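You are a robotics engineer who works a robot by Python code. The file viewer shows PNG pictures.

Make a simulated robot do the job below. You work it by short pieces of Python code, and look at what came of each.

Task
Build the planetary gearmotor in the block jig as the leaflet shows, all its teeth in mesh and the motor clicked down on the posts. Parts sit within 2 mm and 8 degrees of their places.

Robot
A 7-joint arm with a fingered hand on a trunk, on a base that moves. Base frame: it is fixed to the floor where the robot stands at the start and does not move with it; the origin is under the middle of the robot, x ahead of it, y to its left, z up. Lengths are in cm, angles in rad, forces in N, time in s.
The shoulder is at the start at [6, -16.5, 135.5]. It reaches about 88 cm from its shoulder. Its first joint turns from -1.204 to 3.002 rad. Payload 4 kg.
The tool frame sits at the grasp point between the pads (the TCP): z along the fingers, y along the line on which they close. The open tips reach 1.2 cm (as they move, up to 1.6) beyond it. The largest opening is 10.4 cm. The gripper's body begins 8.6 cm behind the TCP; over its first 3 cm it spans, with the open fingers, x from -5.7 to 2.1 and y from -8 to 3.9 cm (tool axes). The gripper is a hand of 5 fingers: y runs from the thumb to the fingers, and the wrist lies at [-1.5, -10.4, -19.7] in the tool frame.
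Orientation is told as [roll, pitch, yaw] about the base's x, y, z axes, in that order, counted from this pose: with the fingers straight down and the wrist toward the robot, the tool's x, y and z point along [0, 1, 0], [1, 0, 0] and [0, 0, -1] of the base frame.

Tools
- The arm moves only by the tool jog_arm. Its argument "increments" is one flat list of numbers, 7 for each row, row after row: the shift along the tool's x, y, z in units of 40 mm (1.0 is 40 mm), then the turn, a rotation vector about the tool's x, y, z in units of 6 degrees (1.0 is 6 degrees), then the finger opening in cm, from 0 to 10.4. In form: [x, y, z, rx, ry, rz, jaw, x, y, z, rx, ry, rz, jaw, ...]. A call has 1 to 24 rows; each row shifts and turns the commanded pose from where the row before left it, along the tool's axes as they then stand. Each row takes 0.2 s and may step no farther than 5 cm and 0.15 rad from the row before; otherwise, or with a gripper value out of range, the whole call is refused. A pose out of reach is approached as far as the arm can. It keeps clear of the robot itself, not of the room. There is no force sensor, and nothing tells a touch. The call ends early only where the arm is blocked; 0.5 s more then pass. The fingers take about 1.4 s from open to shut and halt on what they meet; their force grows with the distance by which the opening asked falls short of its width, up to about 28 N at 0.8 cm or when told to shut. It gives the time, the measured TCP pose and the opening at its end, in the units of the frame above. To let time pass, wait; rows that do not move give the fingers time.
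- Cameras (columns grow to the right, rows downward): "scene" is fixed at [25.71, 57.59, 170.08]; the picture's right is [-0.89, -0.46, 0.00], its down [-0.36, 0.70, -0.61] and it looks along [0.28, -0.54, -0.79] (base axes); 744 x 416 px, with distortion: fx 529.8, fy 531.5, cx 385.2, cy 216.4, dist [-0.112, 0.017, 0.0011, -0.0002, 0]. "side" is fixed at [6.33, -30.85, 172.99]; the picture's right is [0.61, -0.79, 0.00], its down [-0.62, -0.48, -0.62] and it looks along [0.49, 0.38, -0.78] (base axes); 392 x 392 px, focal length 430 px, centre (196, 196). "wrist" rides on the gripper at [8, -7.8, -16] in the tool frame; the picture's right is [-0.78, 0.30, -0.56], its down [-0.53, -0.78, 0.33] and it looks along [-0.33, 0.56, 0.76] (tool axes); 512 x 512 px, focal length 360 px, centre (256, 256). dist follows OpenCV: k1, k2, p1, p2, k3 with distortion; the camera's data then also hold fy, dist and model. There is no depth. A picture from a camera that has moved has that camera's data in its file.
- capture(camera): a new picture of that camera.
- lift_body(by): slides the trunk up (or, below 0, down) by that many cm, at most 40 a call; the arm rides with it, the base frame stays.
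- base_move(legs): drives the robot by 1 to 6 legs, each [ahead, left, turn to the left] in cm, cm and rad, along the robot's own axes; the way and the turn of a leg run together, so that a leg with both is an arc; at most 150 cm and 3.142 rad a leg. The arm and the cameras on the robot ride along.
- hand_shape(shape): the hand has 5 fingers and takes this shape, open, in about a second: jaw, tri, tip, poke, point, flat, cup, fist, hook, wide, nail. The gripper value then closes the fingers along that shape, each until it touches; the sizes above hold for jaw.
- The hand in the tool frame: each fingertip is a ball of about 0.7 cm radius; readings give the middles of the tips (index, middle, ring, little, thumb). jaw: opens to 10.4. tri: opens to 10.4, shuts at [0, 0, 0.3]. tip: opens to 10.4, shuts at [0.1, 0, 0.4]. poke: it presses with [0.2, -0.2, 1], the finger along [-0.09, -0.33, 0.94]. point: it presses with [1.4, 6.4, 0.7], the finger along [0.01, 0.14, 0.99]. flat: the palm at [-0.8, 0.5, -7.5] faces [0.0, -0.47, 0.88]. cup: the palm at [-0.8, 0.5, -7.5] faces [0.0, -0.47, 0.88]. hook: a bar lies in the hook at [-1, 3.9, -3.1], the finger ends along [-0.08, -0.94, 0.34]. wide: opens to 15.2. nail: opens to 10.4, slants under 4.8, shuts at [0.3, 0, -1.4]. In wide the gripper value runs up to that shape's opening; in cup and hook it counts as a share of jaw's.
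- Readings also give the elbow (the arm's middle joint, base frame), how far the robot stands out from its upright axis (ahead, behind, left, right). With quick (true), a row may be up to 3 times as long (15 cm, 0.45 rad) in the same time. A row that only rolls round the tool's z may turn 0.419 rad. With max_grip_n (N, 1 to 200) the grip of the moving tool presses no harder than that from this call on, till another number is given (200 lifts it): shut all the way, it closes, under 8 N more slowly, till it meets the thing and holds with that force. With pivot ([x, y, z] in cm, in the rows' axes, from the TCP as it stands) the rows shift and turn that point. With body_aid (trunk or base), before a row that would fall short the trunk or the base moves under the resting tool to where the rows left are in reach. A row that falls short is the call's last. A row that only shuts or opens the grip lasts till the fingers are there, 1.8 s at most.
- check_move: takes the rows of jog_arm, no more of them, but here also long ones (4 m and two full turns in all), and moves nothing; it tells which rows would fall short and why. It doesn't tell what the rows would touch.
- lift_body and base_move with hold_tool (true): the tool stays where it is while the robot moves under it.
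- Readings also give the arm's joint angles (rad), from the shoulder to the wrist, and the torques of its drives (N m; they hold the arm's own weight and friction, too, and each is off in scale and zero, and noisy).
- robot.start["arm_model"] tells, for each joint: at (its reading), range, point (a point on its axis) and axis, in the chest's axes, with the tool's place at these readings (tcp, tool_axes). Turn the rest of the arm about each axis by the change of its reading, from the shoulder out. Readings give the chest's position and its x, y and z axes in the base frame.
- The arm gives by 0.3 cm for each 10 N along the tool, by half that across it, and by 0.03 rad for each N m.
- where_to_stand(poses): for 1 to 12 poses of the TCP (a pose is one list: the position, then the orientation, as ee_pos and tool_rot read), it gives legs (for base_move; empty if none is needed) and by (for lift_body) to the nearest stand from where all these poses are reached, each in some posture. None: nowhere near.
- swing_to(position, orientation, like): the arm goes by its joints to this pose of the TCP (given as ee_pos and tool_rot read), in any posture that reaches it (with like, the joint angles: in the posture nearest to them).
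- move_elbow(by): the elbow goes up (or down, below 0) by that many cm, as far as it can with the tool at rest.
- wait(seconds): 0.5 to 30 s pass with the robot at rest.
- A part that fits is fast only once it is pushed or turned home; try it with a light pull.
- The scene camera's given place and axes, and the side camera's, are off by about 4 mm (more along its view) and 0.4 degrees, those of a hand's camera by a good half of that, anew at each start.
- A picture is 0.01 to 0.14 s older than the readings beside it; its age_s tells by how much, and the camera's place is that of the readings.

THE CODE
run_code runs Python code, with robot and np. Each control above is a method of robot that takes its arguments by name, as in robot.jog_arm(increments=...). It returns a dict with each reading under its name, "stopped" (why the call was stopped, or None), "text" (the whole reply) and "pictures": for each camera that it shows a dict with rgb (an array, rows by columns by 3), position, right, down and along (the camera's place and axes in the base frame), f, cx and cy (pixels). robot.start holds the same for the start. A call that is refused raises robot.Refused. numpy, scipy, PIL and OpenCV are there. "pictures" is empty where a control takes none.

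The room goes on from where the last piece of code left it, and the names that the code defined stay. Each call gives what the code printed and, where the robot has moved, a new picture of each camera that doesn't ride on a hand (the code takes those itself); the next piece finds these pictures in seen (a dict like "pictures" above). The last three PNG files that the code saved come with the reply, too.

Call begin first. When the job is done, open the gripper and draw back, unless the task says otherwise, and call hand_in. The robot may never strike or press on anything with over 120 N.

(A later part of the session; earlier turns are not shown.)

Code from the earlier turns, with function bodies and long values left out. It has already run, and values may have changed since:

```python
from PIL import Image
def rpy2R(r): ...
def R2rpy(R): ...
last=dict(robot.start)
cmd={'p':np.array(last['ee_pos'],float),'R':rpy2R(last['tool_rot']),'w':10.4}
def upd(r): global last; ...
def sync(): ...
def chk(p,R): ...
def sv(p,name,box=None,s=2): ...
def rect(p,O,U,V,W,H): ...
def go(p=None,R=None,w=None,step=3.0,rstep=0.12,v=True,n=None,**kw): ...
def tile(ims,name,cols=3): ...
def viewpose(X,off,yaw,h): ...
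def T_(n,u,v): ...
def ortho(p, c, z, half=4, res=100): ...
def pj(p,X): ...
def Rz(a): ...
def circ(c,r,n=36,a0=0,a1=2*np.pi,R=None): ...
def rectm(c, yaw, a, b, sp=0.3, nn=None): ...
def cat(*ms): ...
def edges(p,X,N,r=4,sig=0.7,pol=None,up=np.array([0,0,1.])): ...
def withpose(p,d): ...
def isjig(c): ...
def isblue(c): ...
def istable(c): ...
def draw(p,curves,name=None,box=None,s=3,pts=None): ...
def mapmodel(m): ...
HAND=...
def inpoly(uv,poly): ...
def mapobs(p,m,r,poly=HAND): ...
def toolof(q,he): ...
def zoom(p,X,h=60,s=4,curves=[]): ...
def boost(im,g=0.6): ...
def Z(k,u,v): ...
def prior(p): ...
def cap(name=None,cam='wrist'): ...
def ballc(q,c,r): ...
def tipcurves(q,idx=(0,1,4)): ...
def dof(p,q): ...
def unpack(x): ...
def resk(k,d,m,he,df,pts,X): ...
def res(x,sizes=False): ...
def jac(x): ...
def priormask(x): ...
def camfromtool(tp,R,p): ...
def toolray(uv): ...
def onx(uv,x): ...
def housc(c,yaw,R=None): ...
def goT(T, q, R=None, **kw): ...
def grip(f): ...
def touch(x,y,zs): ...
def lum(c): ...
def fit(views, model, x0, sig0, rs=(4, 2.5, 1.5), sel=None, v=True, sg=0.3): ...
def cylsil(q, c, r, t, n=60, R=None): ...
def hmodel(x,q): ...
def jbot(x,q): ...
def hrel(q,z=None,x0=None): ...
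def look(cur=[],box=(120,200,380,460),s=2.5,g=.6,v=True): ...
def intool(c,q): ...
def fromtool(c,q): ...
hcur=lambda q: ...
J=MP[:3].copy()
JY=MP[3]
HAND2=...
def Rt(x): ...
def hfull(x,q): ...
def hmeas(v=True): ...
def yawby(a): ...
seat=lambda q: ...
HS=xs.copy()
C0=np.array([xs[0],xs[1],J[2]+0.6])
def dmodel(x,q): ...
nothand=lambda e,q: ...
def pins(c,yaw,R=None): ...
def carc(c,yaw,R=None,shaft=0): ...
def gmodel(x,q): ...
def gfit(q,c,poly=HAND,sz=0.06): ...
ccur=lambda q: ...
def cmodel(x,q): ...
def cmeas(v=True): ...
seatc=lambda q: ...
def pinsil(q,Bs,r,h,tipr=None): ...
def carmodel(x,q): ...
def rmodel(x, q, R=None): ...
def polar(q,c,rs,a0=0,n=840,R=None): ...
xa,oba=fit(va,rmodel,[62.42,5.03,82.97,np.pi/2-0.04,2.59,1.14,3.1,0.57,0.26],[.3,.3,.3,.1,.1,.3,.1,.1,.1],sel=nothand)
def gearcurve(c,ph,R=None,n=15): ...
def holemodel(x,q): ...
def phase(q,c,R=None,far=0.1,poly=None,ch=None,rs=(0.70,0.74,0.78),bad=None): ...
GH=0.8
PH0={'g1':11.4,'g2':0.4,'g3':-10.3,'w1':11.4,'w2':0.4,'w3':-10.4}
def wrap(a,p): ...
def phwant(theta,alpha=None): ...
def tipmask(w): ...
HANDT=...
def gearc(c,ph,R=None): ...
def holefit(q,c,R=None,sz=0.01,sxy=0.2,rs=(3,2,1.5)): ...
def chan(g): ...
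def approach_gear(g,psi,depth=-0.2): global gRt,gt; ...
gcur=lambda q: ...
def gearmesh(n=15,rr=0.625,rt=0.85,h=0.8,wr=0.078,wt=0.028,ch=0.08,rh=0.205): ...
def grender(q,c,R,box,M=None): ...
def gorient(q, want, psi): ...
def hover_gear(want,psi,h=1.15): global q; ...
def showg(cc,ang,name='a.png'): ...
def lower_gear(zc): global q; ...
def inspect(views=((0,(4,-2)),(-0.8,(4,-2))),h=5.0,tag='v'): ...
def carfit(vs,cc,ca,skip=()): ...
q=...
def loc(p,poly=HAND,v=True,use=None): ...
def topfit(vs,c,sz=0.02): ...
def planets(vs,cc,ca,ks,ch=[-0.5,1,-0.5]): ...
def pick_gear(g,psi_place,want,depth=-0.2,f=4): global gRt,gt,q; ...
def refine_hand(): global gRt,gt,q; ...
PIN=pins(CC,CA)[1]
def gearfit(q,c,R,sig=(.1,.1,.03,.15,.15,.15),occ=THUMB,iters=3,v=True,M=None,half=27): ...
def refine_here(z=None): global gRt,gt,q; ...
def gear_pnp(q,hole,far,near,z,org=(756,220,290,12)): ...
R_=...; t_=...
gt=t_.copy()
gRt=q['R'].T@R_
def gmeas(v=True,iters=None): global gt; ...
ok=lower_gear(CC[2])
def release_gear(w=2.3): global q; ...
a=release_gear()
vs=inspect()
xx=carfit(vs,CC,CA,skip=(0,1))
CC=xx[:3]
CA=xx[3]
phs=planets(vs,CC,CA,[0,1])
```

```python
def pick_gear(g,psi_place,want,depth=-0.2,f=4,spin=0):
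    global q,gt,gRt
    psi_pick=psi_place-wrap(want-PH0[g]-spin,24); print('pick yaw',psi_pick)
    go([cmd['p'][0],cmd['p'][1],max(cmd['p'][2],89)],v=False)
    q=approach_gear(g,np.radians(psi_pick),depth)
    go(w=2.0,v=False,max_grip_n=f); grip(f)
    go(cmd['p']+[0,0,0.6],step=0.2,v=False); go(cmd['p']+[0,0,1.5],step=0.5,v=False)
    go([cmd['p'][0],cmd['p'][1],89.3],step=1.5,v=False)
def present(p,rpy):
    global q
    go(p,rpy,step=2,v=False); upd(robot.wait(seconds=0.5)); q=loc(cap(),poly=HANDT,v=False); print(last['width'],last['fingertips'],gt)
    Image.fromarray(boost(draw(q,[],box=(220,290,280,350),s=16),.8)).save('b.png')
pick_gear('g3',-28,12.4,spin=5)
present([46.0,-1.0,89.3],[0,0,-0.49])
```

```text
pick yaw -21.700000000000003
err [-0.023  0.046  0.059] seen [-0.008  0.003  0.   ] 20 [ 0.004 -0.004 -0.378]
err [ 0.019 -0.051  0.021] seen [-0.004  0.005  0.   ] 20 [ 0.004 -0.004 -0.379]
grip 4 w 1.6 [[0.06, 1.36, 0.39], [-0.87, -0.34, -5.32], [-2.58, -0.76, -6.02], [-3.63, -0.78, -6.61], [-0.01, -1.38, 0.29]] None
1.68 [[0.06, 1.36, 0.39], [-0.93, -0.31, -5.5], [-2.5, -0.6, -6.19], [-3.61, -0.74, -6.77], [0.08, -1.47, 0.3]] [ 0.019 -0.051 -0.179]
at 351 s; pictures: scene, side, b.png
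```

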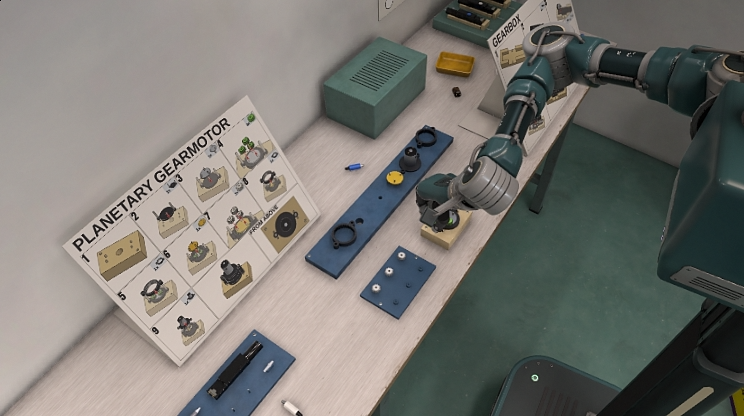

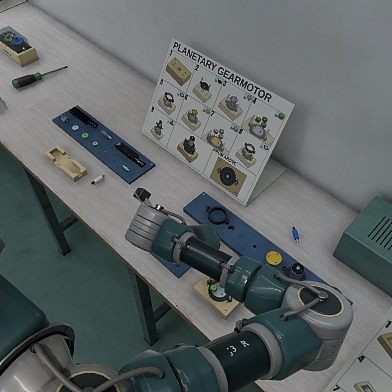

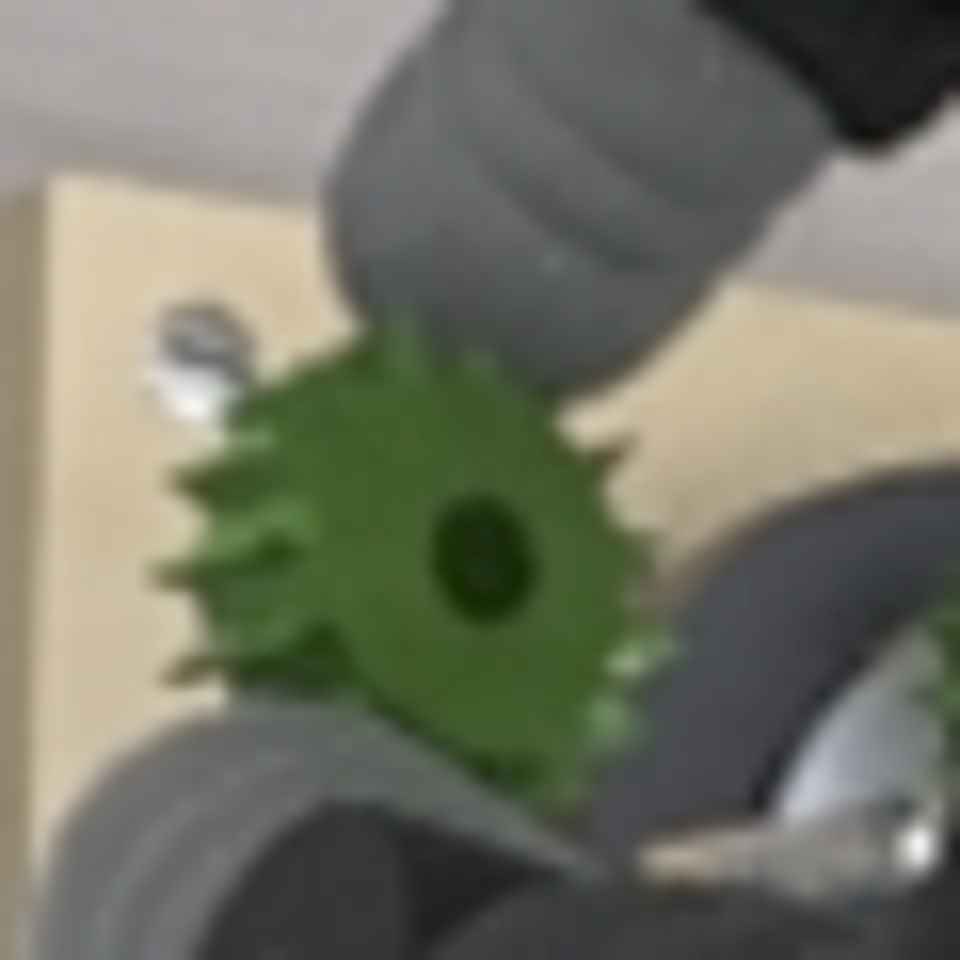

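```python
O16=(0,220,290,16)
t_,R_=gear_pnp(q,(484,560),[(640,440),(665,545),(680,648)],[(222,408),(166,483),(150,576),(163,684)],gt[2],O16)
gt=t_.copy(); gRt=q['R'].T@R_
Image.fromarray(boost(draw(q,[gearc(fromtool(gt,q),0,R_)],box=(220,290,280,350),s=10),.8)).save('b.png')
print(np.degrees(R2rpy(gorient(q,11.0,-28))))
PIN=pins(CC,CA)[2]
if np.linalg.norm(R_[:2,2])<0.15:
    hover_gear(11.0,-28); showg(CC,CA)
```

```text
pnp [-0.027  0.094  0.017  0.042  0.191  0.841] axis [ 0.042 -0.017] phase 10.9 cost 2.367544203744511
[  0.232  -2.689 -28.14 ]
rpy deg [  0.232  -2.689 -28.14 ]
bot-pin [0.003 0.011 2.386] axis [-0.    -0.004] ph 11.1 gt [-0.024  0.074 -0.18 ] 20 T-cmd [-0.081 -0.034 -0.164] w 1.53
rpy deg [  0.232  -2.689 -28.14 ]
bot-pin [-0.058 -0.03   1.1  ] axis [-0.004  0.003] ph 11.1 gt [-0.025  0.066 -0.18 ] 20 T-cmd [-0.134 -0.065 -0.214] w 1.53
bot-pin [ 0.015 -0.117  1.178] axis [-0.005  0.002] ph 11.1 gt [-0.106  0.101 -0.179] 20 T-cmd [-0.098 -0.087 -0.173] w 1.67
bot-pin [0.047 0.028 1.155] axis [-0.004  0.003] ph 11.1 gt [-0.054  0.091 -0.179] 20 T-cmd [-0.071 -0.08  -0.176] w 1.68
bot-pin [0.049 0.043 1.135] axis [-0.005  0.002] ph 11.1 gt [-0.051  0.093 -0.179] 20 T-cmd [-0.037 -0.046 -0.192] w 1.68
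bot-pin [-0.012  0.01   1.179] axis [-0.004  0.002] ph 11.1 gt [-0.051  0.091 -0.179] 20 T-cmd [-0.059 -0.047 -0.159] w 1.68
at 357 s; pictures: scene, side, b.png, a.png
```

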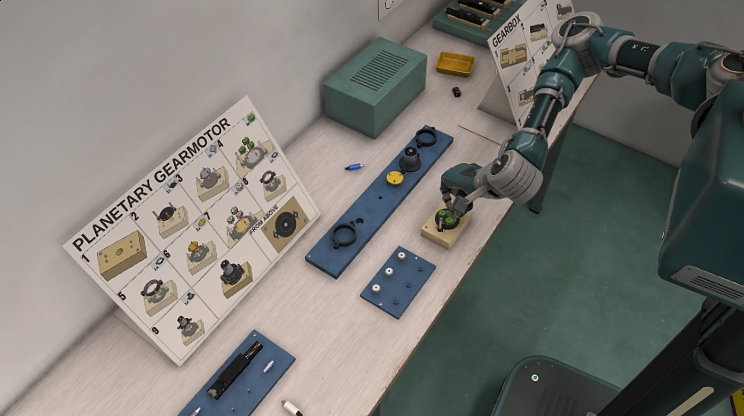

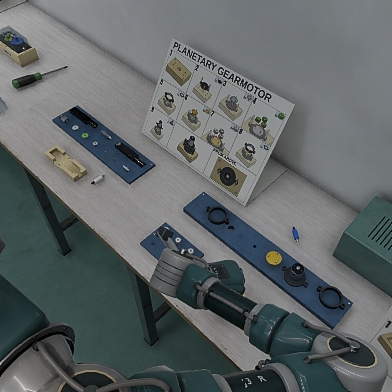

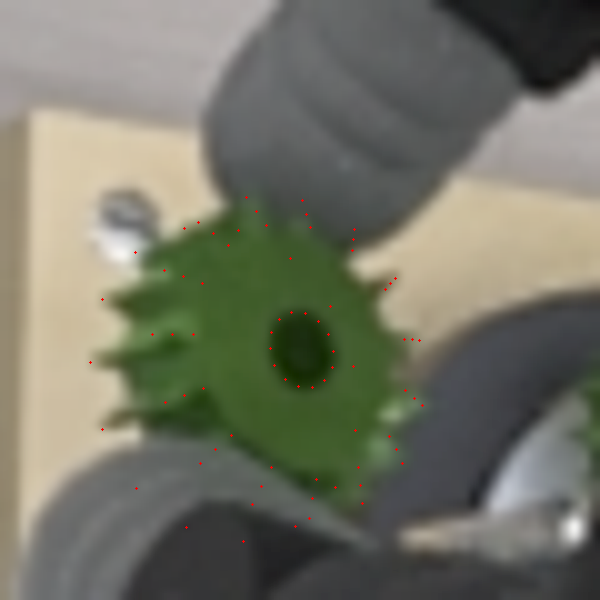

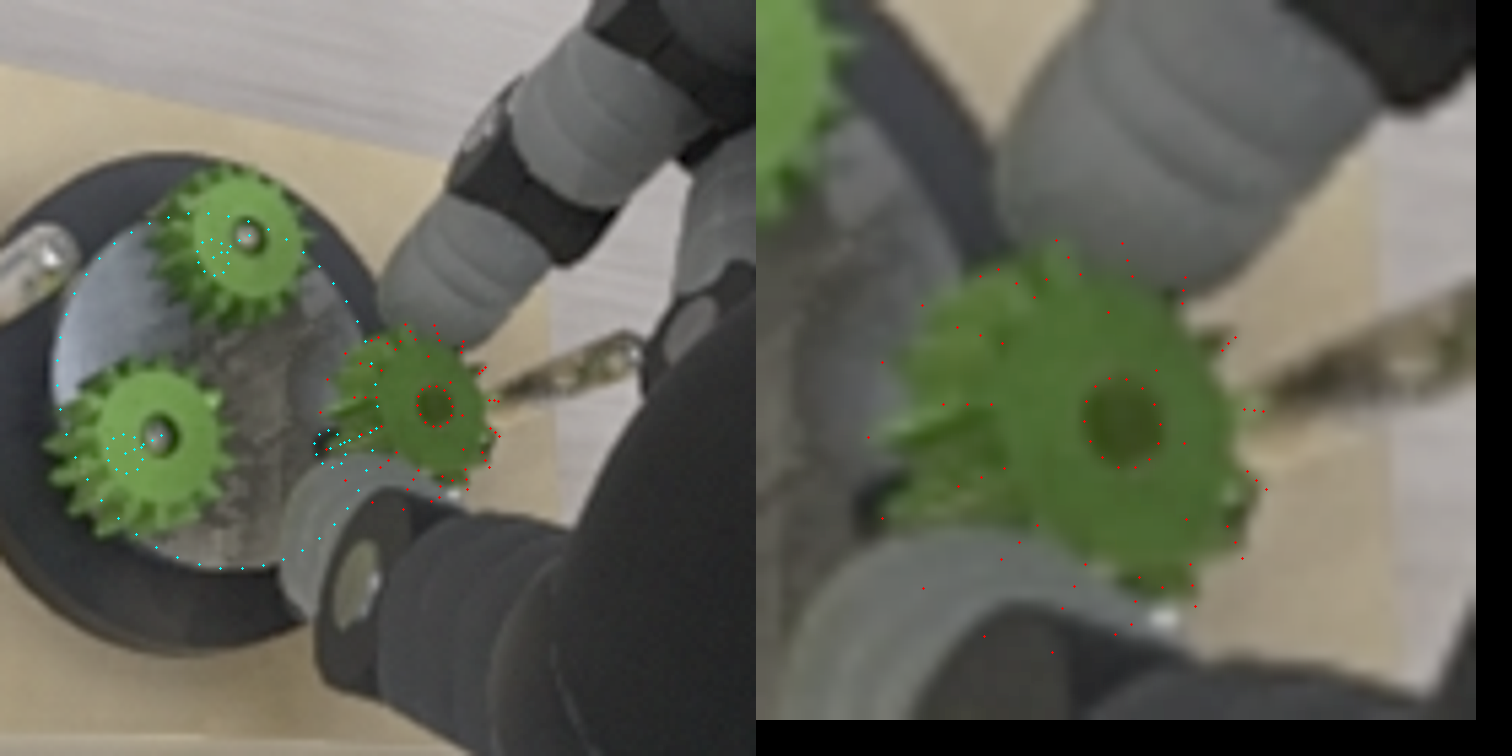

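```python
ok=lower_gear(CC[2]); print(ok); showg(CC,CA,'b.png')
if ok and np.linalg.norm((q['bot']-PIN)[:2])<0.13:
    a=release_gear(); vs=inspect()
    xx=carfit(vs,CC,CA,skip=(0,1,2)); CC=xx[:3]
    tile([a]+[boost(zoom(q,CC,50,5,[carc(CC,CA)]),.7) for q in vs],'a.png',3)
```

```text
bot-pin [-0.038 -0.06   0.958] axis [-0.005  0.003] ph 11.1 gt [-0.05   0.094 -0.179] 20 T-cmd [-0.094 -0.112 -0.18 ] w 1.68
bot-pin [0.009 0.017 0.745] axis [-0.005  0.002] ph 11.1 gt [-0.049  0.09  -0.179] 20 T-cmd [-0.064 -0.068 -0.193] w 1.68
bot-pin [-0.062 -0.012  0.608] axis [-0.004  0.002] ph 11.1 gt [-0.05   0.087 -0.179] 20 T-cmd [-0.128 -0.092 -0.13 ] w 1.68
bot-pin [-0.077  0.065  0.448] axis [-0.003  0.003] ph 11.1 gt [-0.057  0.101 -0.179] 20 T-cmd [-0.17  -0.005 -0.106] w 1.65
True
2.36 [[0.01, 1.96, 0.36], [-0.75, -0.33, -4.72], [-2.52, -0.66, -5.53], [-3.69, -0.74, -6.26], [-0.09, -1.86, 0.31]]
fit [44.925 -8.03  83.748  0.01 ] n 36 med 0.1 sd [0.006 0.007 0.023 0.15 ]
at 366 s; pictures: scene, side, b.png, a.png
```

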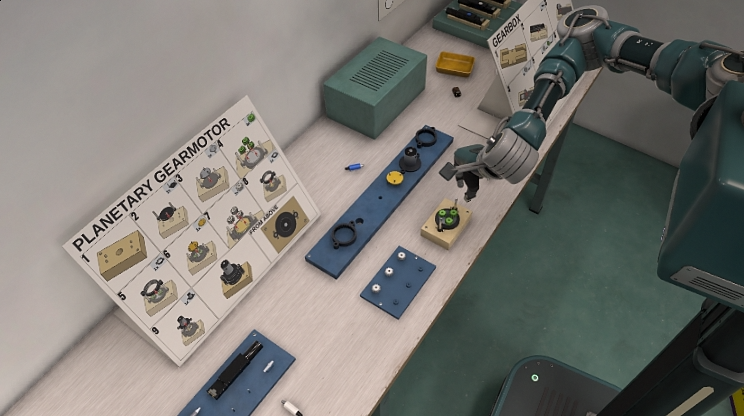

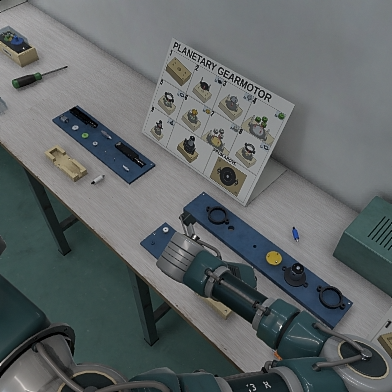

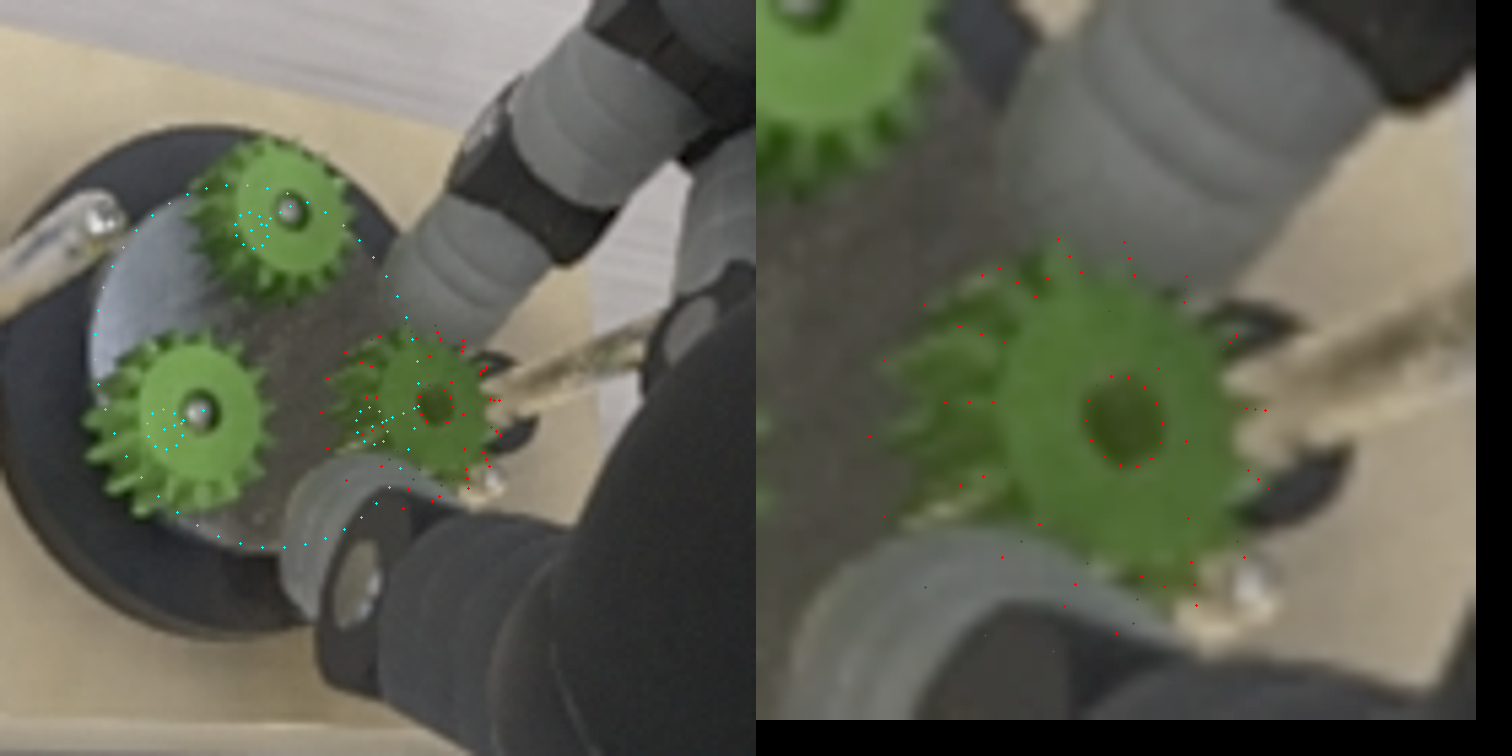

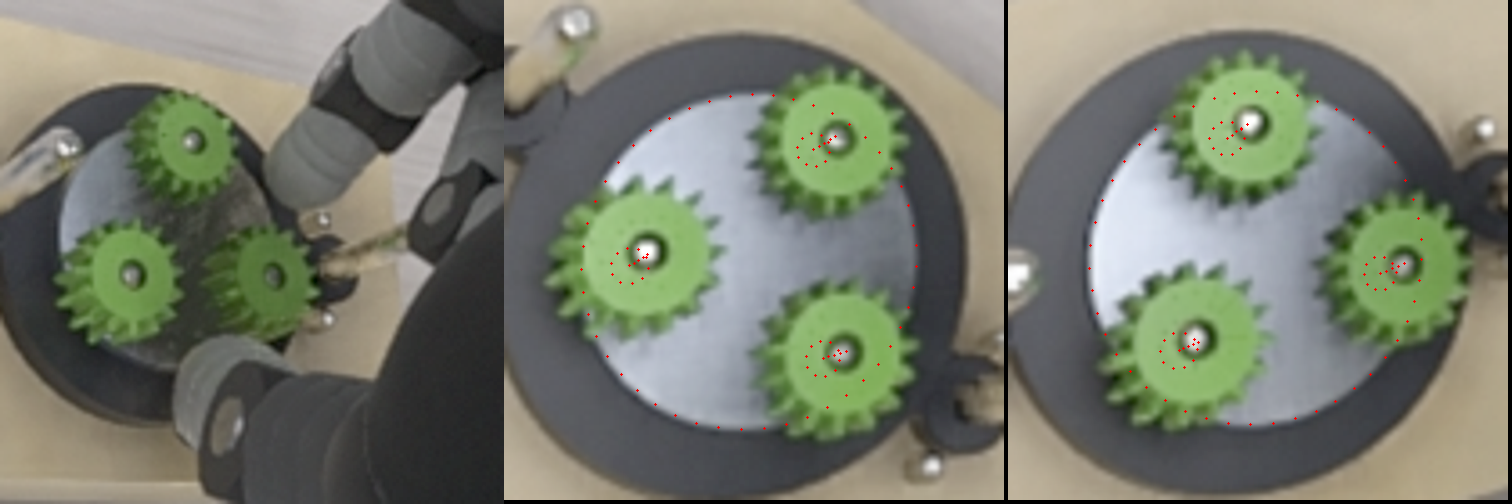

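```python
def stage(vs,cc,ca,ch=[-0.5,1,-0.5],hp=[-.5,1,-.5]):
    cs=[]
    for k in range(3):
        c=pins(cc,ca)[k]+[0,0,GH]
        m=lambda x,q:(*circ(x[:3],x[3],20),np.array(hp),np.ones(20,bool))
        x,ob=fit(vs,m,[*c,0.215],[.1,.1,.08,.02],rs=(2,1.5,1.2),v=False); cs.append(x[:3])
    cs=np.array(cs); ctr=cs.mean(0); an=np.mean([wrap(np.arctan2(*(c-ctr)[1::-1])-k*2*np.pi/3-ca,2*np.pi) for k,c in enumerate(cs)])+ca
    ph=[]
    for c in cs:
        r=[phase(q,c,far=0.5,ch=ch) for q in vs]; ph.append(np.degrees(np.angle(sum(a*np.exp(15j*p) for p,a in r))/15))
    print('centres',cs,'ctr',ctr,'radii',np.linalg.norm((cs-ctr)[:,:2],axis=1),'angle %.3f'%an,'phases',np.round(ph,1),'want %.1f'%phwant(an))
    return cs,an,np.array(ph)
def housfit(vs,x0):
    x,ob=fit(vs,hfull,x0,[.1,.1,.02,.05,.004,.004,.01],sel=lambda e,q:nothand(e,q)&isjig(e['cout']*1.3)); return x
p,R=viewpose([J[0],J[1],83.7],(4,-2),0.7,5); go(p,R,v=False); vs.append(loc(cap(),v=False))
HS=housfit(vs,[*C0,HS[3],0,0,0.565]); C0=HS[:3].copy()
cs,CA,phs=stage(vs,CC,CA)
def postmodel(x,q):
    X,N,U=pinsil(q,[C0+s*3.1*Rz(HS[3])[:,0]+[x[0],x[1],0] for s in(1,-1)],x[2],x[3]); return X,N,None,np.ones(len(X),bool),U
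tile([boost(zoom(q,C0+[0,0,1],85,3,[housc(C0,HS[3])]+[gearc(c,np.radians(p))[:45] for c,p in zip(cs,phs)]),.7) for q in vs],'a.png',3)
```

```text
fit [44.967 -8.018 83.432  1.455 -0.001 -0.004  0.56 ] n 164 med 0.14 sd [0.004 0.004 0.014 0.002 0.004 0.008 0.004]
centres [[46.262 -8.045 84.561]
 [44.262 -6.854 84.575]
 [44.237 -9.189 84.566]] ctr [44.92  -8.029 84.567] radii [1.341 1.347 1.346] angle -0.011 phases [10.1 11.3 -9.9] want 6.6
at 369 s; pictures: scene, side, a.png
```

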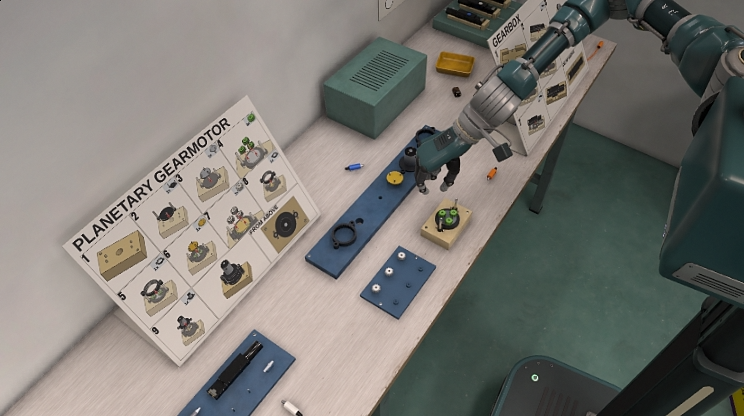

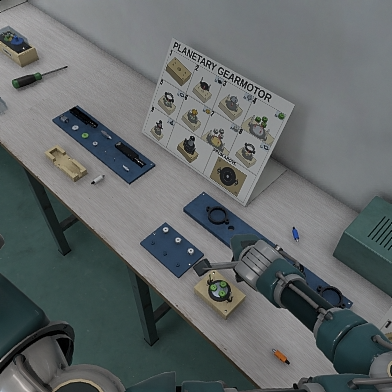

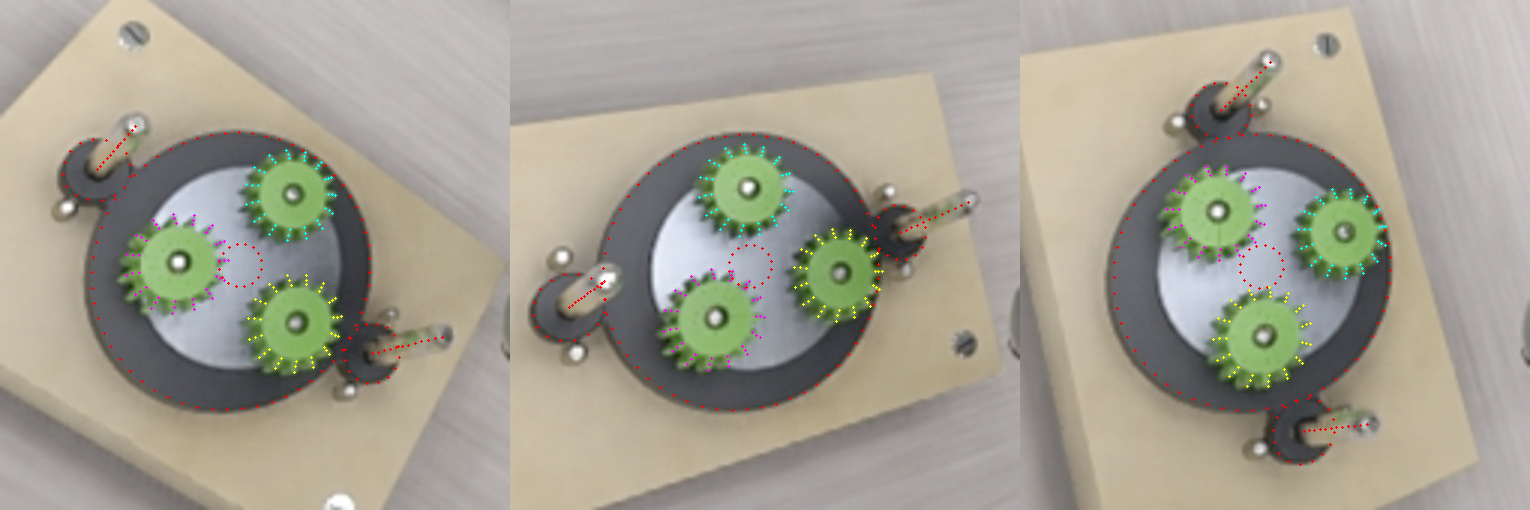

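```python
C0[2]=83.40
RG=xa[4:].copy(); RG[1]=1.17
def ringc(c,R):
    cs=[circ(c,2.6,60,R=R)[0],circ(c,2.22,42,R=R)[0]]
    for s in(1,-1): cs+=[circ(c+s*3.1*R[:,0],0.57,16,R=R)[0],circ(c+s*3.1*R[:,0],0.26,10,R=R)[0]]
    return np.vstack(cs)
def rfull(x,q):
    R=Rt(x[3:6]); X,N,pol,val=rmodel(np.r_[x[:4],RG],q,R)
    X2,N2=circ(x[:3],2.225,84,np.pi/42,2*np.pi+np.pi/42,R=R); X2,N2=X2[::2],N2[::2]; far=((q['position']-X2)*N2).sum(1)<-3
    return np.vstack([X,X2]),np.vstack([N,N2]),pol,np.r_[val,far&False]
def ringfit(q,c,yaw,tilt=(0,0),poly=HAND,sig=(.2,.2,.05,.05,.004,.004),rs=(3,2,1.5)):
    x,ob=fit([q],rfull,[*c,yaw,*tilt],sig,rs=rs,sel=lambda e,q:~inpoly(e['uv'],poly),v=False); return x,ob
def approach_ring(xr,psi,depth=-0.12):
    global q,rt,rRt
    R=rpy2R([0,0,psi]); tgt=np.array([0,0.0,depth]); c=xr[:3]
    go(c+[0.1,0.05,7],R,w=6.4,v=False); go(c+[0.1,0.05,2.4],step=1.5,v=False)
    q=loc(cap(),v=False); goT(c-R@tgt+[0,0,0.12],q,R,step=0.6,v=False)
    for it in range(7):
        q=loc(cap(),v=False); x,ob=ringfit(q,c,xr[3]); e=intool(x[:3],q)-tgt; print('err',e,'seen',x[:4]-xr[:4],len(ob[0][0]),R2rpy(q['R']),q['T']-q['cp'])
        if abs(e[2])<0.05 and abs(e[0])<0.07 and abs(e[1])<0.08: break
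        go(cmd['p']+0.75*q['R']@e,v=False)
    rt=intool(x[:3],q); rRt=q['R'].T@Rz(x[3])
rcur=lambda q: ringc(fromtool(rt,q),q['R']@rRt)
go(cmd['p']+[0,0,2],v=False); upd(robot.hand_shape(shape='tri'))
approach_ring(xa,xa[3]-np.pi/2)
Image.fromarray(boost(draw(q,[rcur(q)]+tipcurves(q),box=(140,220,360,440),s=4))).save('a.png')
```

```text
err [ 0.002 -0.102  0.146] seen [-0.021 -0.015  0.035 -0.002] 43 [-0.002  0.001 -0.036] [-0.087 -0.081 -0.015]
err [-0.052 -0.035 -0.057] seen [ 0.021 -0.007 -0.021 -0.001] 38 [-0.001 -0.    -0.036] [-0.033 -0.022 -0.164]
err [-0.019  0.003 -0.034] seen [ 0.018 -0.003 -0.011  0.001] 40 [-0.001  0.    -0.036] [-0.047 -0.01  -0.173]
at 377 s; pictures: scene, side, a.png
```

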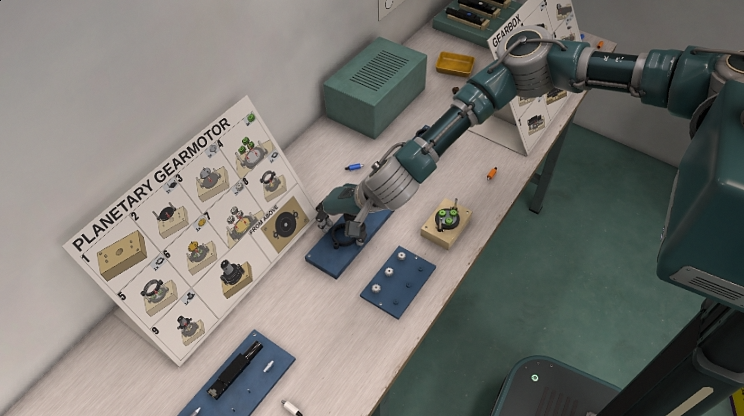

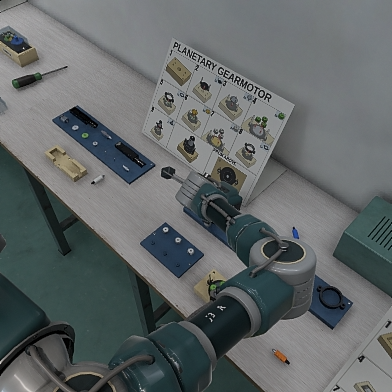

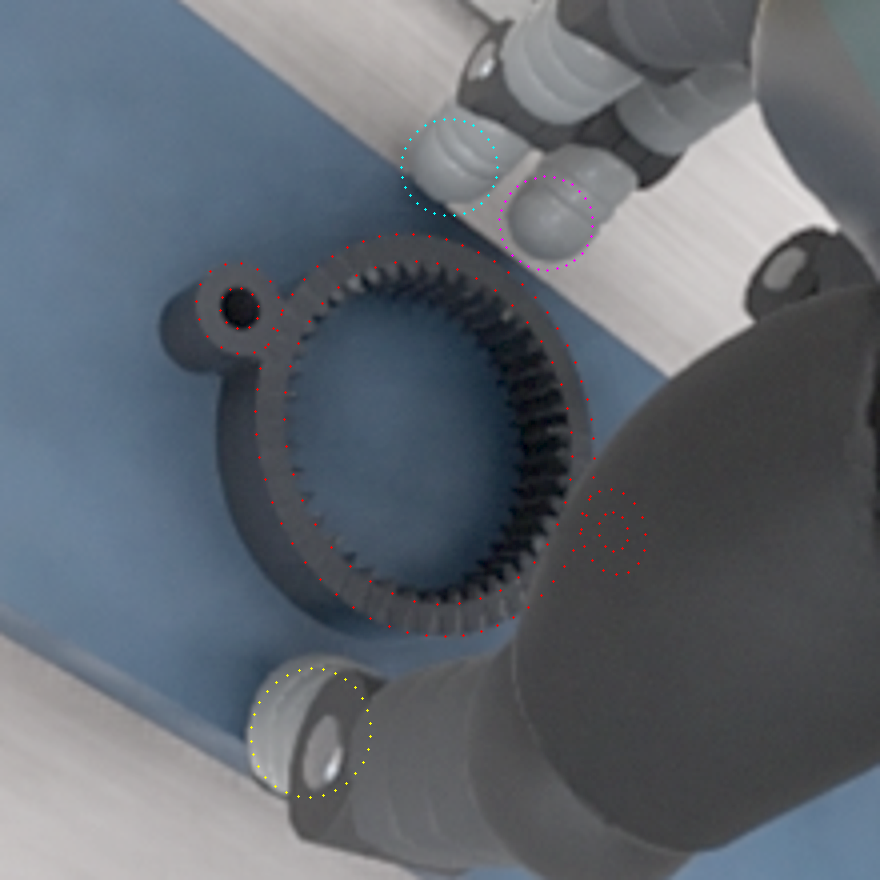

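```python
RB=(140,220,360,440)
go(w=5.4,v=False,max_grip_n=6); grip(6); ims=[]
q=look([rcur],RB,3,v=False)
go(cmd['p']+[0,0,0.8],step=0.25,v=False); q=look([rcur],RB,3,v=False); print(last['width'])
if last['width']>4.2:
    go(cmd['p']+[0,0,6],step=1,v=False); go([51,-14,89.5],step=2,v=False); go([45.5,-16.5,89.5],[0,0,JY],step=2,v=False); go([45.5,-17,85.5],step=1.5,v=False)
    q=loc(cap(),poly=HAND2); R=q['R']@rRt
    x,ob=ringfit(q,fromtool(rt,q),np.arctan2(R[1,0],R[0,0]),poly=HAND2,sig=(.15,.15,.04,.05,.04,.04),rs=(4,2.5,1.5)); print(x,intool(x[:3],q),len(ob[0][0]))
    ims.append(boost(draw(q,[ringc(x[:3],Rt(x[3:]))],box=RB,s=3,pts=ob[0][1])))
tile(ims,'a.png',2)
```

```text
grip 6 w 4.6 [[0.76, 3.07, 0.38], [-0.9, 3.04, 0.4], [-2.48, -0.69, -6.04], [-3.59, -0.81, -6.62], [-0.02, -3.08, 0.3]] None
4.59
loc n [66  0  0 34  7] res 0.05 T [ 45.373 -17.088  85.506] rpy [-0.002 -0.002 -0.118] T-cmd [-0.127 -0.088  0.006]
[ 45.448 -17.11   85.647   1.455   0.003  -0.001] [-0.013  0.078 -0.141] 39
at 387 s; pictures: scene, side, a.png
```

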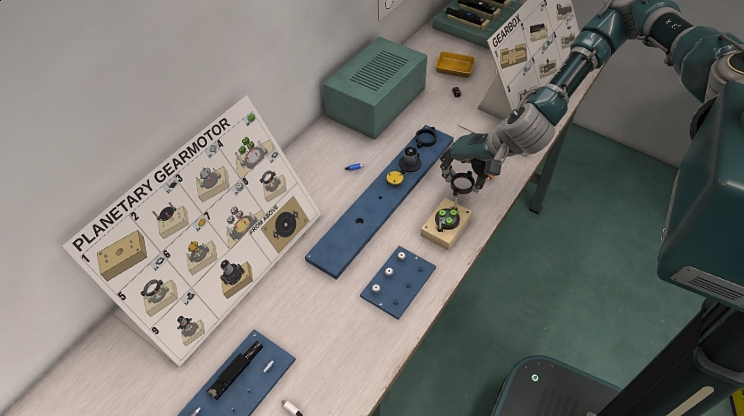

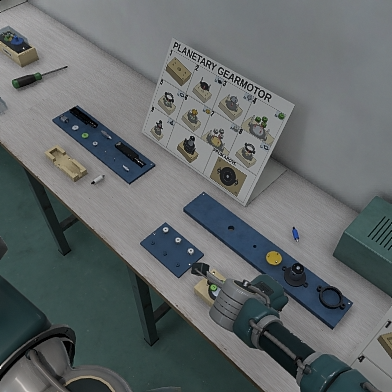

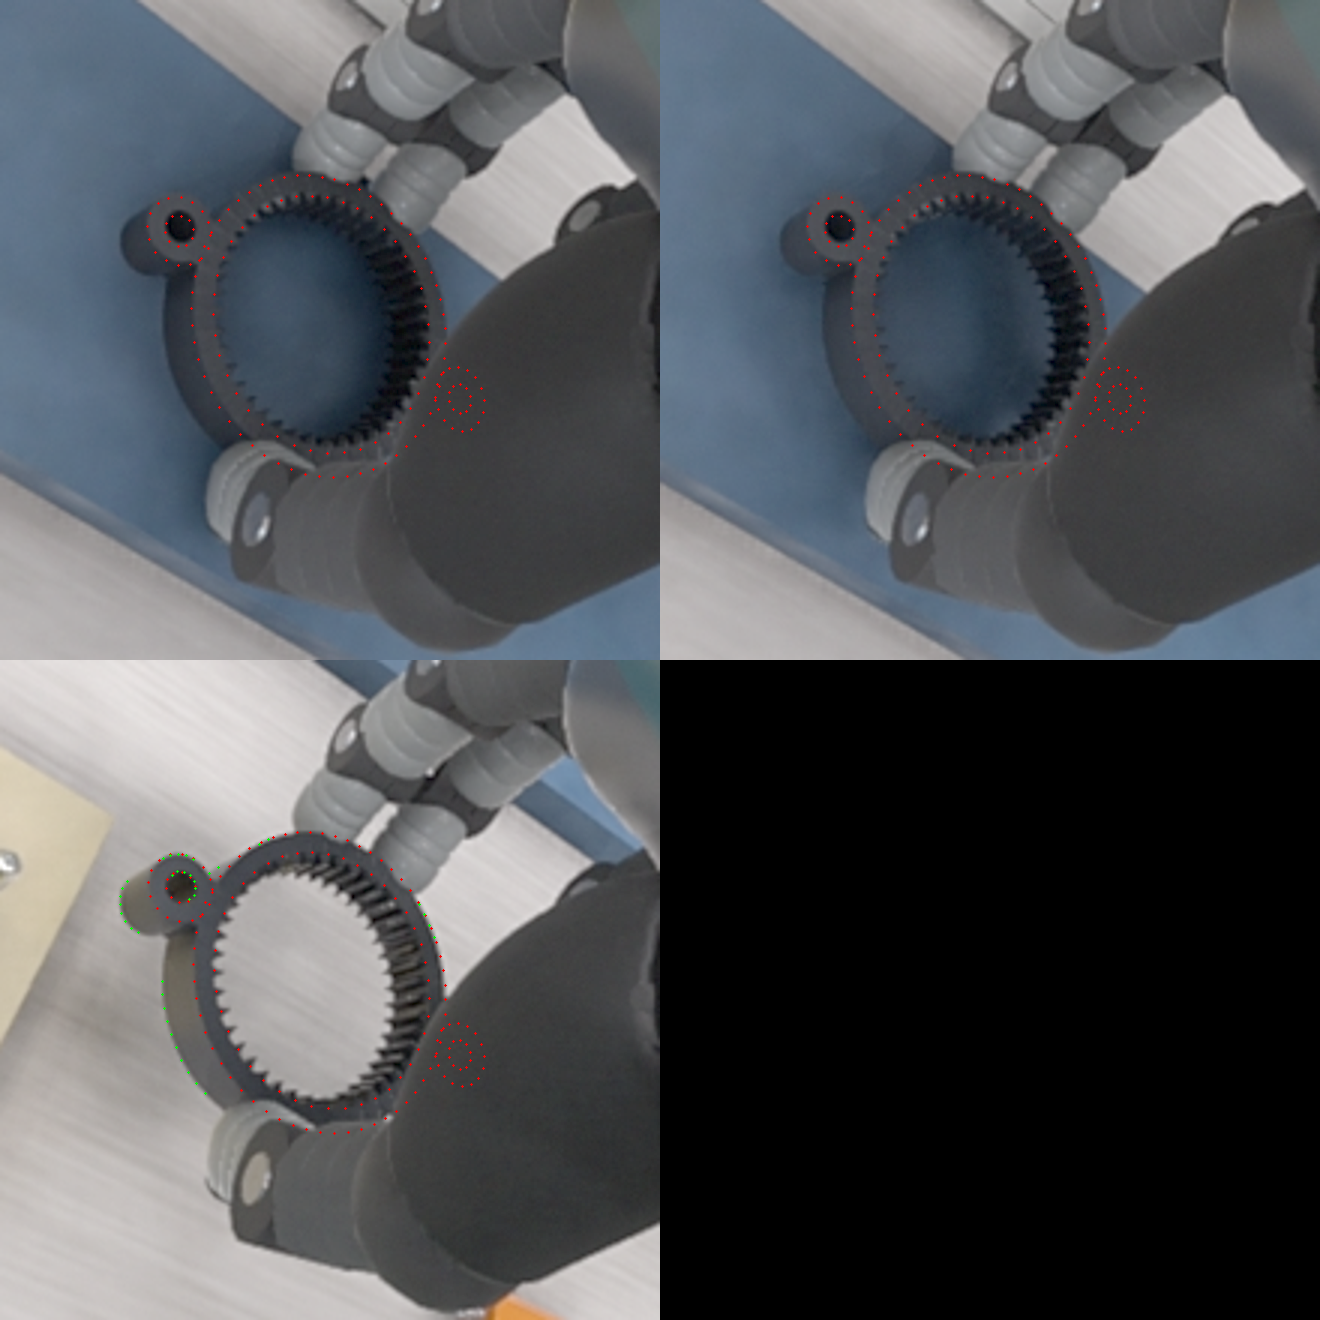

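```python
rt=intool(x[:3],q); rRt=q['R'].T@Rt(x[3:])
def rmeas(v=True):
    q=loc(cap(),poly=HAND2,v=False); c=fromtool(rt,q); R=q['R']@rRt; yaw=np.arctan2(R[1,0]-R[0,1],R[0,0]+R[1,1]); tl=(-R[1,2],R[0,2])
    x,ob=ringfit(q,c,yaw,tl,poly=HAND2,sig=(.06,.06,.03,.03,.015,.015),rs=(2.5,1.5))
    q['x']=x; q['c']=c; q['yaw']=yaw; q['ob']=ob[0][1]
    if v: print('off',c-C0,'yaw %.3f'%(yaw-HS[3]),'| seen',x[:3]-C0,'yaw %.3f'%(x[3]-HS[3]),'tilt',x[4:],len(q['ob']),'T-cmd',q['T']-q['cp'],'w',last['width'])
    return q
def showr(name='a.png',extra=[]):
    Image.fromarray(boost(draw(q,[ringc(q['x'][:3],Rt(q['x'][3:])),housc(C0,HS[3])[-56:]]+extra,box=(110,220,350,420),s=5,pts=q['ob']),.7)).save(name)
def hover_ring(h=4.62):
    global q
    Rw=Rz(HS[3])@rRt.T; off=np.array([-0.1,-0.05,-0.1]); T=C0+[0,0,h]-Rw@rt
    go([cmd['p'][0],cmd['p'][1],89.6],step=1.5,v=False); go([T[0]-off[0],T[1]-off[1],89.6],Rw,step=2,rstep=0.08,v=False); go(T-off+[0,0,0.5],step=0.6,v=False)
    q=rmeas(); goT(T,q,Rw,v=False); q=rmeas()
    for it in range(6):
        e=C0+[0,0,h]-(q['c']+q['x'][:3])/2; ye=(q['yaw']+q['x'][3])/2-HS[3]
        if np.linalg.norm(e[:2])<0.04 and abs(ye)<0.008: break
        go(cmd['p']+0.75*e,yawby(-ye*0.8),v=False); q=rmeas()
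hover_ring(); showr()
```

```text
off [-0.045  0.052  4.998] yaw 0.000 | seen [-0.043  0.056  5.001] yaw 0.001 tilt [ 0.003 -0.003] 36 T-cmd [-0.145  0.002 -0.222] w 4.63
off [0.013 0.054 4.661] yaw -0.000 | seen [0.019 0.059 4.665] yaw 0.001 tilt [-0.001  0.008] 35 T-cmd [-0.132  0.057 -0.181] w 4.63
off [-0.029  0.015  4.597] yaw 0.000 | seen [-0.027  0.017  4.599] yaw -0.001 tilt [-0.001  0.005] 36 T-cmd [-0.161  0.059 -0.212] w 4.63
at 391 s; pictures: scene, side, a.png
```

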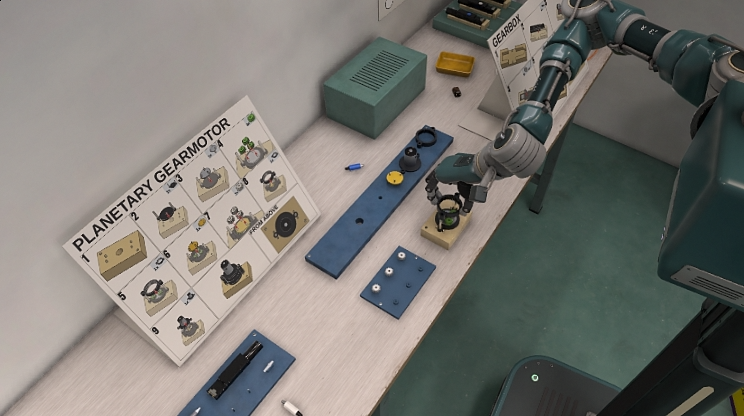

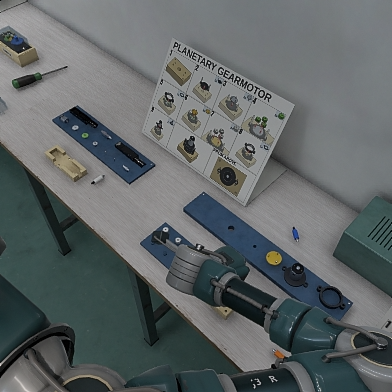

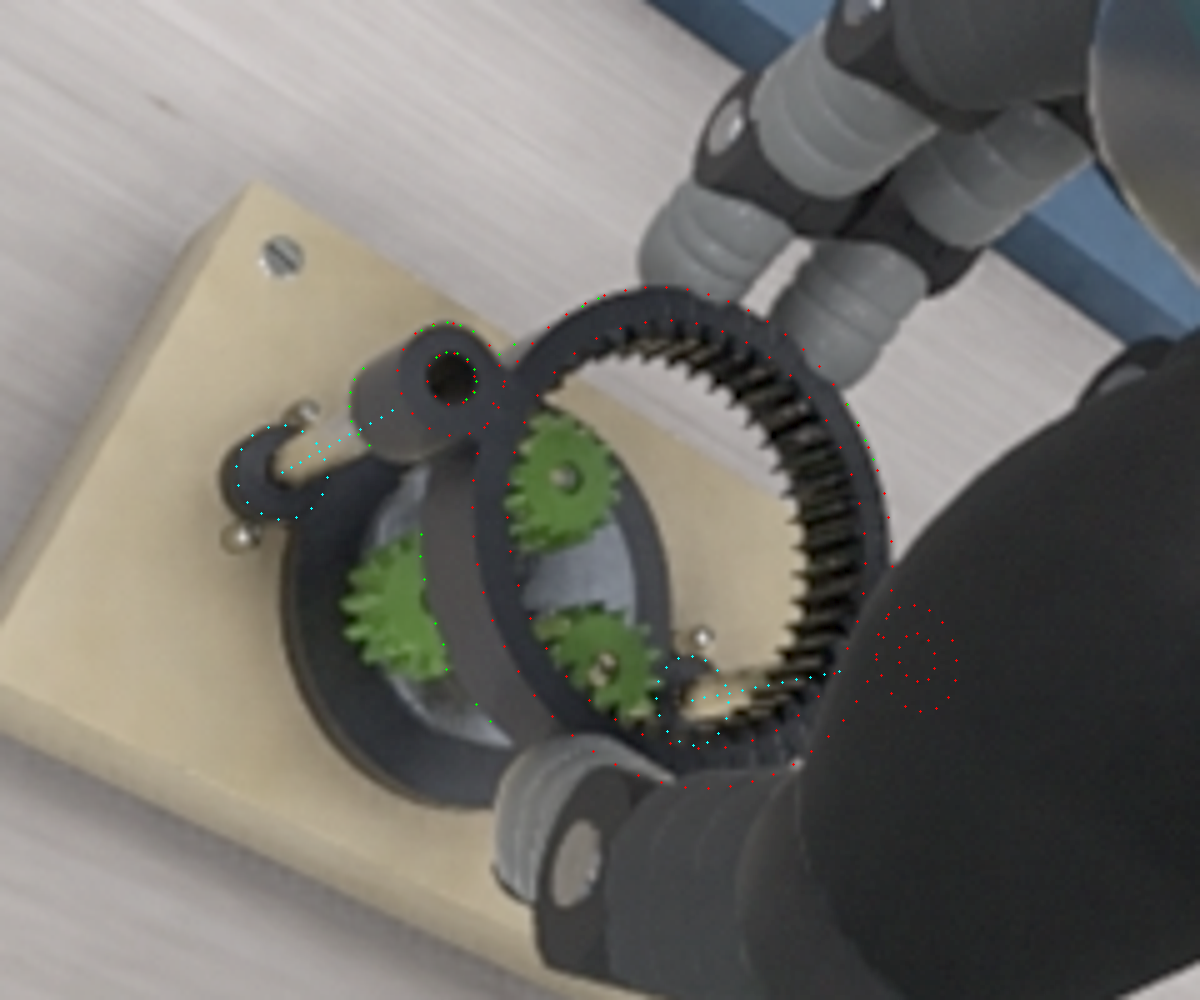

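```python
def lower_ring(hs,dyaw=0.0,gain=0.4,lim=0.03):
    global q
    for h in hs:
        e=C0+[0,0,h]-(q['c']+q['x'][:3])/2; e[:2]*=gain; e[2]=max(e[2],-0.35); ye=q['x'][3]-HS[3]-dyaw
        go(cmd['p']+e,yawby(-ye*0.6),v=False); q=rmeas()
        if (q['T']-q['cp'])[2]>lim or np.linalg.norm(q['x'][4:])>0.035: print('resistance'); return False
    return True
print(lower_ring([4.4,4.22,4.05,3.85,3.6,3.3,3.0,2.75,2.55],lim=0.0)); showr()
```

```text
off [-0.068 -0.051  4.408] yaw 0.000 | seen [-0.067 -0.049  4.41 ] yaw 0.001 tilt [0.001 0.003] 33 T-cmd [-0.212 -0.    -0.203] w 4.63
off [-0.005  0.025  4.208] yaw 0.000 | seen [-0.003  0.026  4.209] yaw 0.001 tilt [-0.001  0.005] 35 T-cmd [-0.176  0.056 -0.215] w 4.63
off [0.036 0.021 4.067] yaw 0.000 | seen [0.034 0.022 4.07 ] yaw 0.001 tilt [-0.     0.003] 36 T-cmd [-0.137  0.062 -0.197] w 4.63
off [ 0.037 -0.016  3.829] yaw 0.001 | seen [ 0.039 -0.013  3.829] yaw 0.001 tilt [0.    0.003] 35 T-cmd [-0.121  0.034 -0.216] w 4.63
off [ 0.047 -0.067  3.661] yaw 0.000 | seen [ 0.038 -0.057  3.672] yaw -0.002 tilt [-0.001  0.004] 36 T-cmd [-0.096 -0.023 -0.156] w 4.63
off [0.063 0.01  3.299] yaw -0.000 | seen [0.065 0.007 3.297] yaw -0.001 tilt [0.    0.005] 38 T-cmd [-0.064  0.029 -0.168] w 4.63
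loc doubtful [ 0.337 -0.147 -0.95 ] 109
off [ 0.029 -0.065  3.114] yaw 0.001 | seen [ 0.032 -0.063  3.115] yaw -0.001 tilt [0.001 0.005] 29 T-cmd [-0.072 -0.043 -0.055] w 4.63
off [0.024 0.038 2.744] yaw 0.000 | seen [0.032 0.062 2.732] yaw -0.009 tilt [0.001 0.013] 22 T-cmd [-0.065  0.035 -0.074] w 4.53
off [-0.018  0.015  2.508] yaw 0.000 | seen [-0.028 -0.014  2.507] yaw -0.003 tilt [0.025 0.002] 19 T-cmd [-0.096  0.032 -0.122] w 4.53
True
at 396 s; pictures: scene, side, a.png
```

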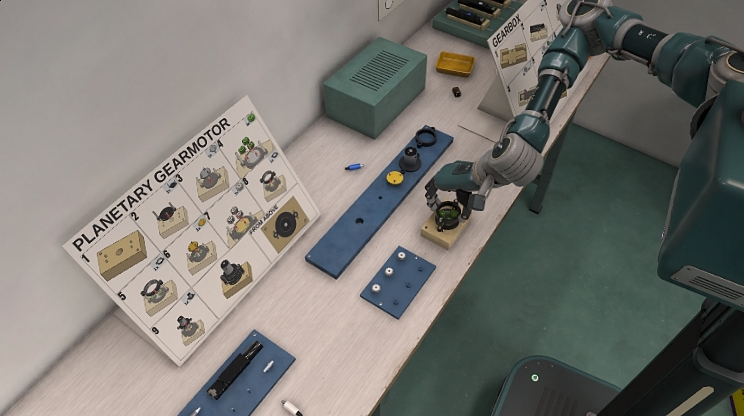

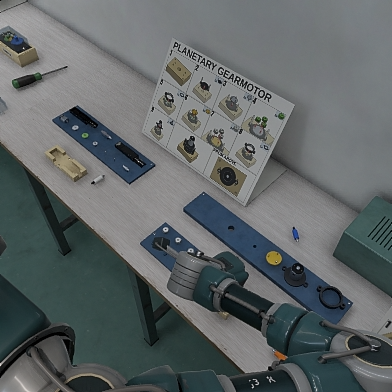

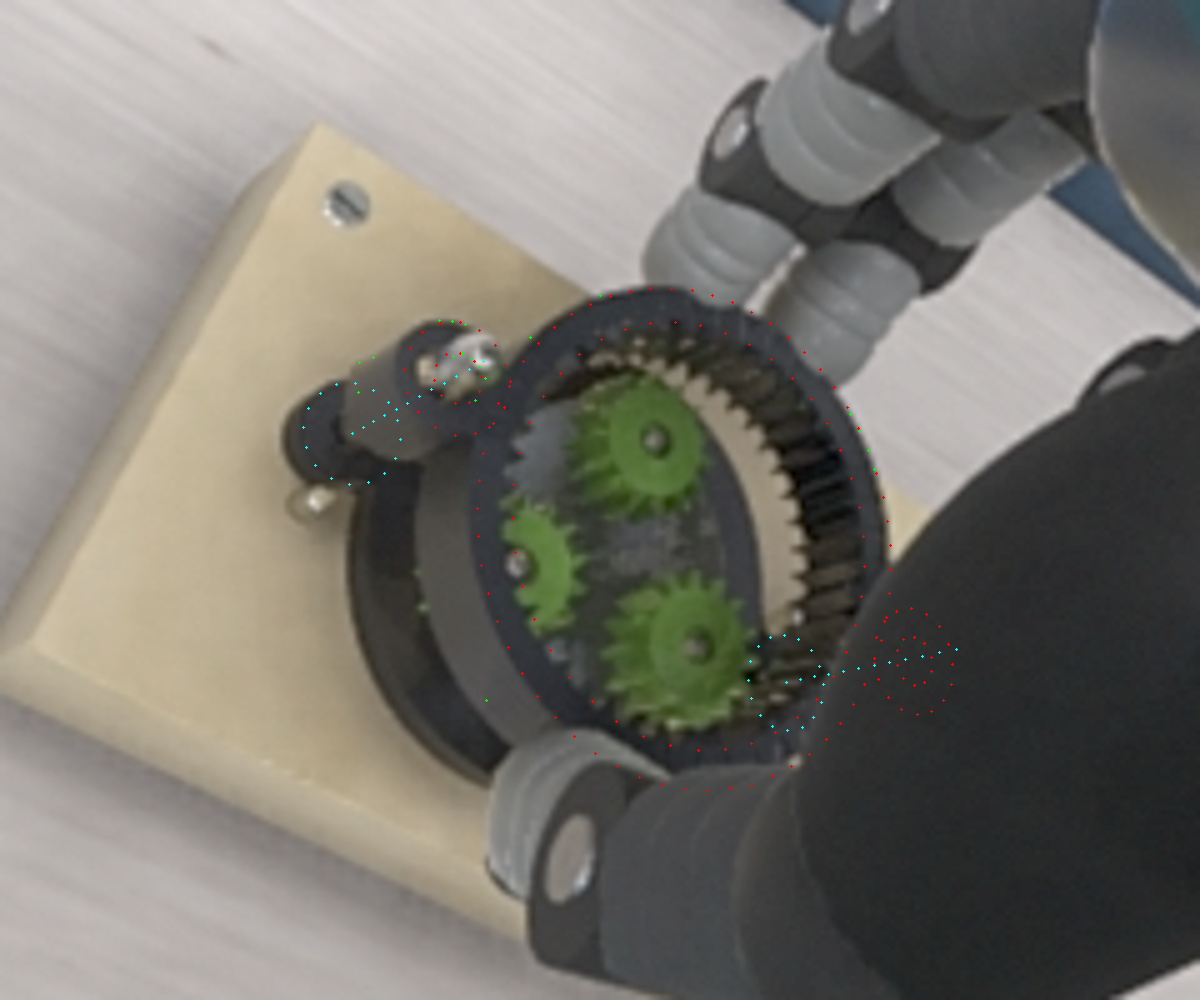

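```python
go(cmd['p'],yawby(0.02),v=False); q=rmeas()
for k in range(9):
    h=q['c'][2]-C0[2]
    if h<1.26: break
    e=C0-q['c']; e[:2]*=0.3; e[2]=-min(0.13 if h>2.0 else 0.22,h-1.2)
    go(cmd['p']+e,v=False); q=rmeas()
    if (q['T']-q['cp'])[2]>0.02 or np.linalg.norm(q['x'][4:])>0.05: print('resistance'); break
showr()
```

```text
off [-0.003  0.003  2.453] yaw 0.023 | seen [ 0.031 -0.003  2.455] yaw 0.026 tilt [0.052 0.006] 18 T-cmd [-0.081  0.017 -0.178] w 4.53
off [-0.038  0.031  2.563] yaw 0.025 | seen [0.008 0.008 2.564] yaw 0.024 tilt [0.04  0.029] 21 T-cmd [-0.117  0.046  0.062] w 4.53
resistance
at 397 s; pictures: scene, side, a.png
```

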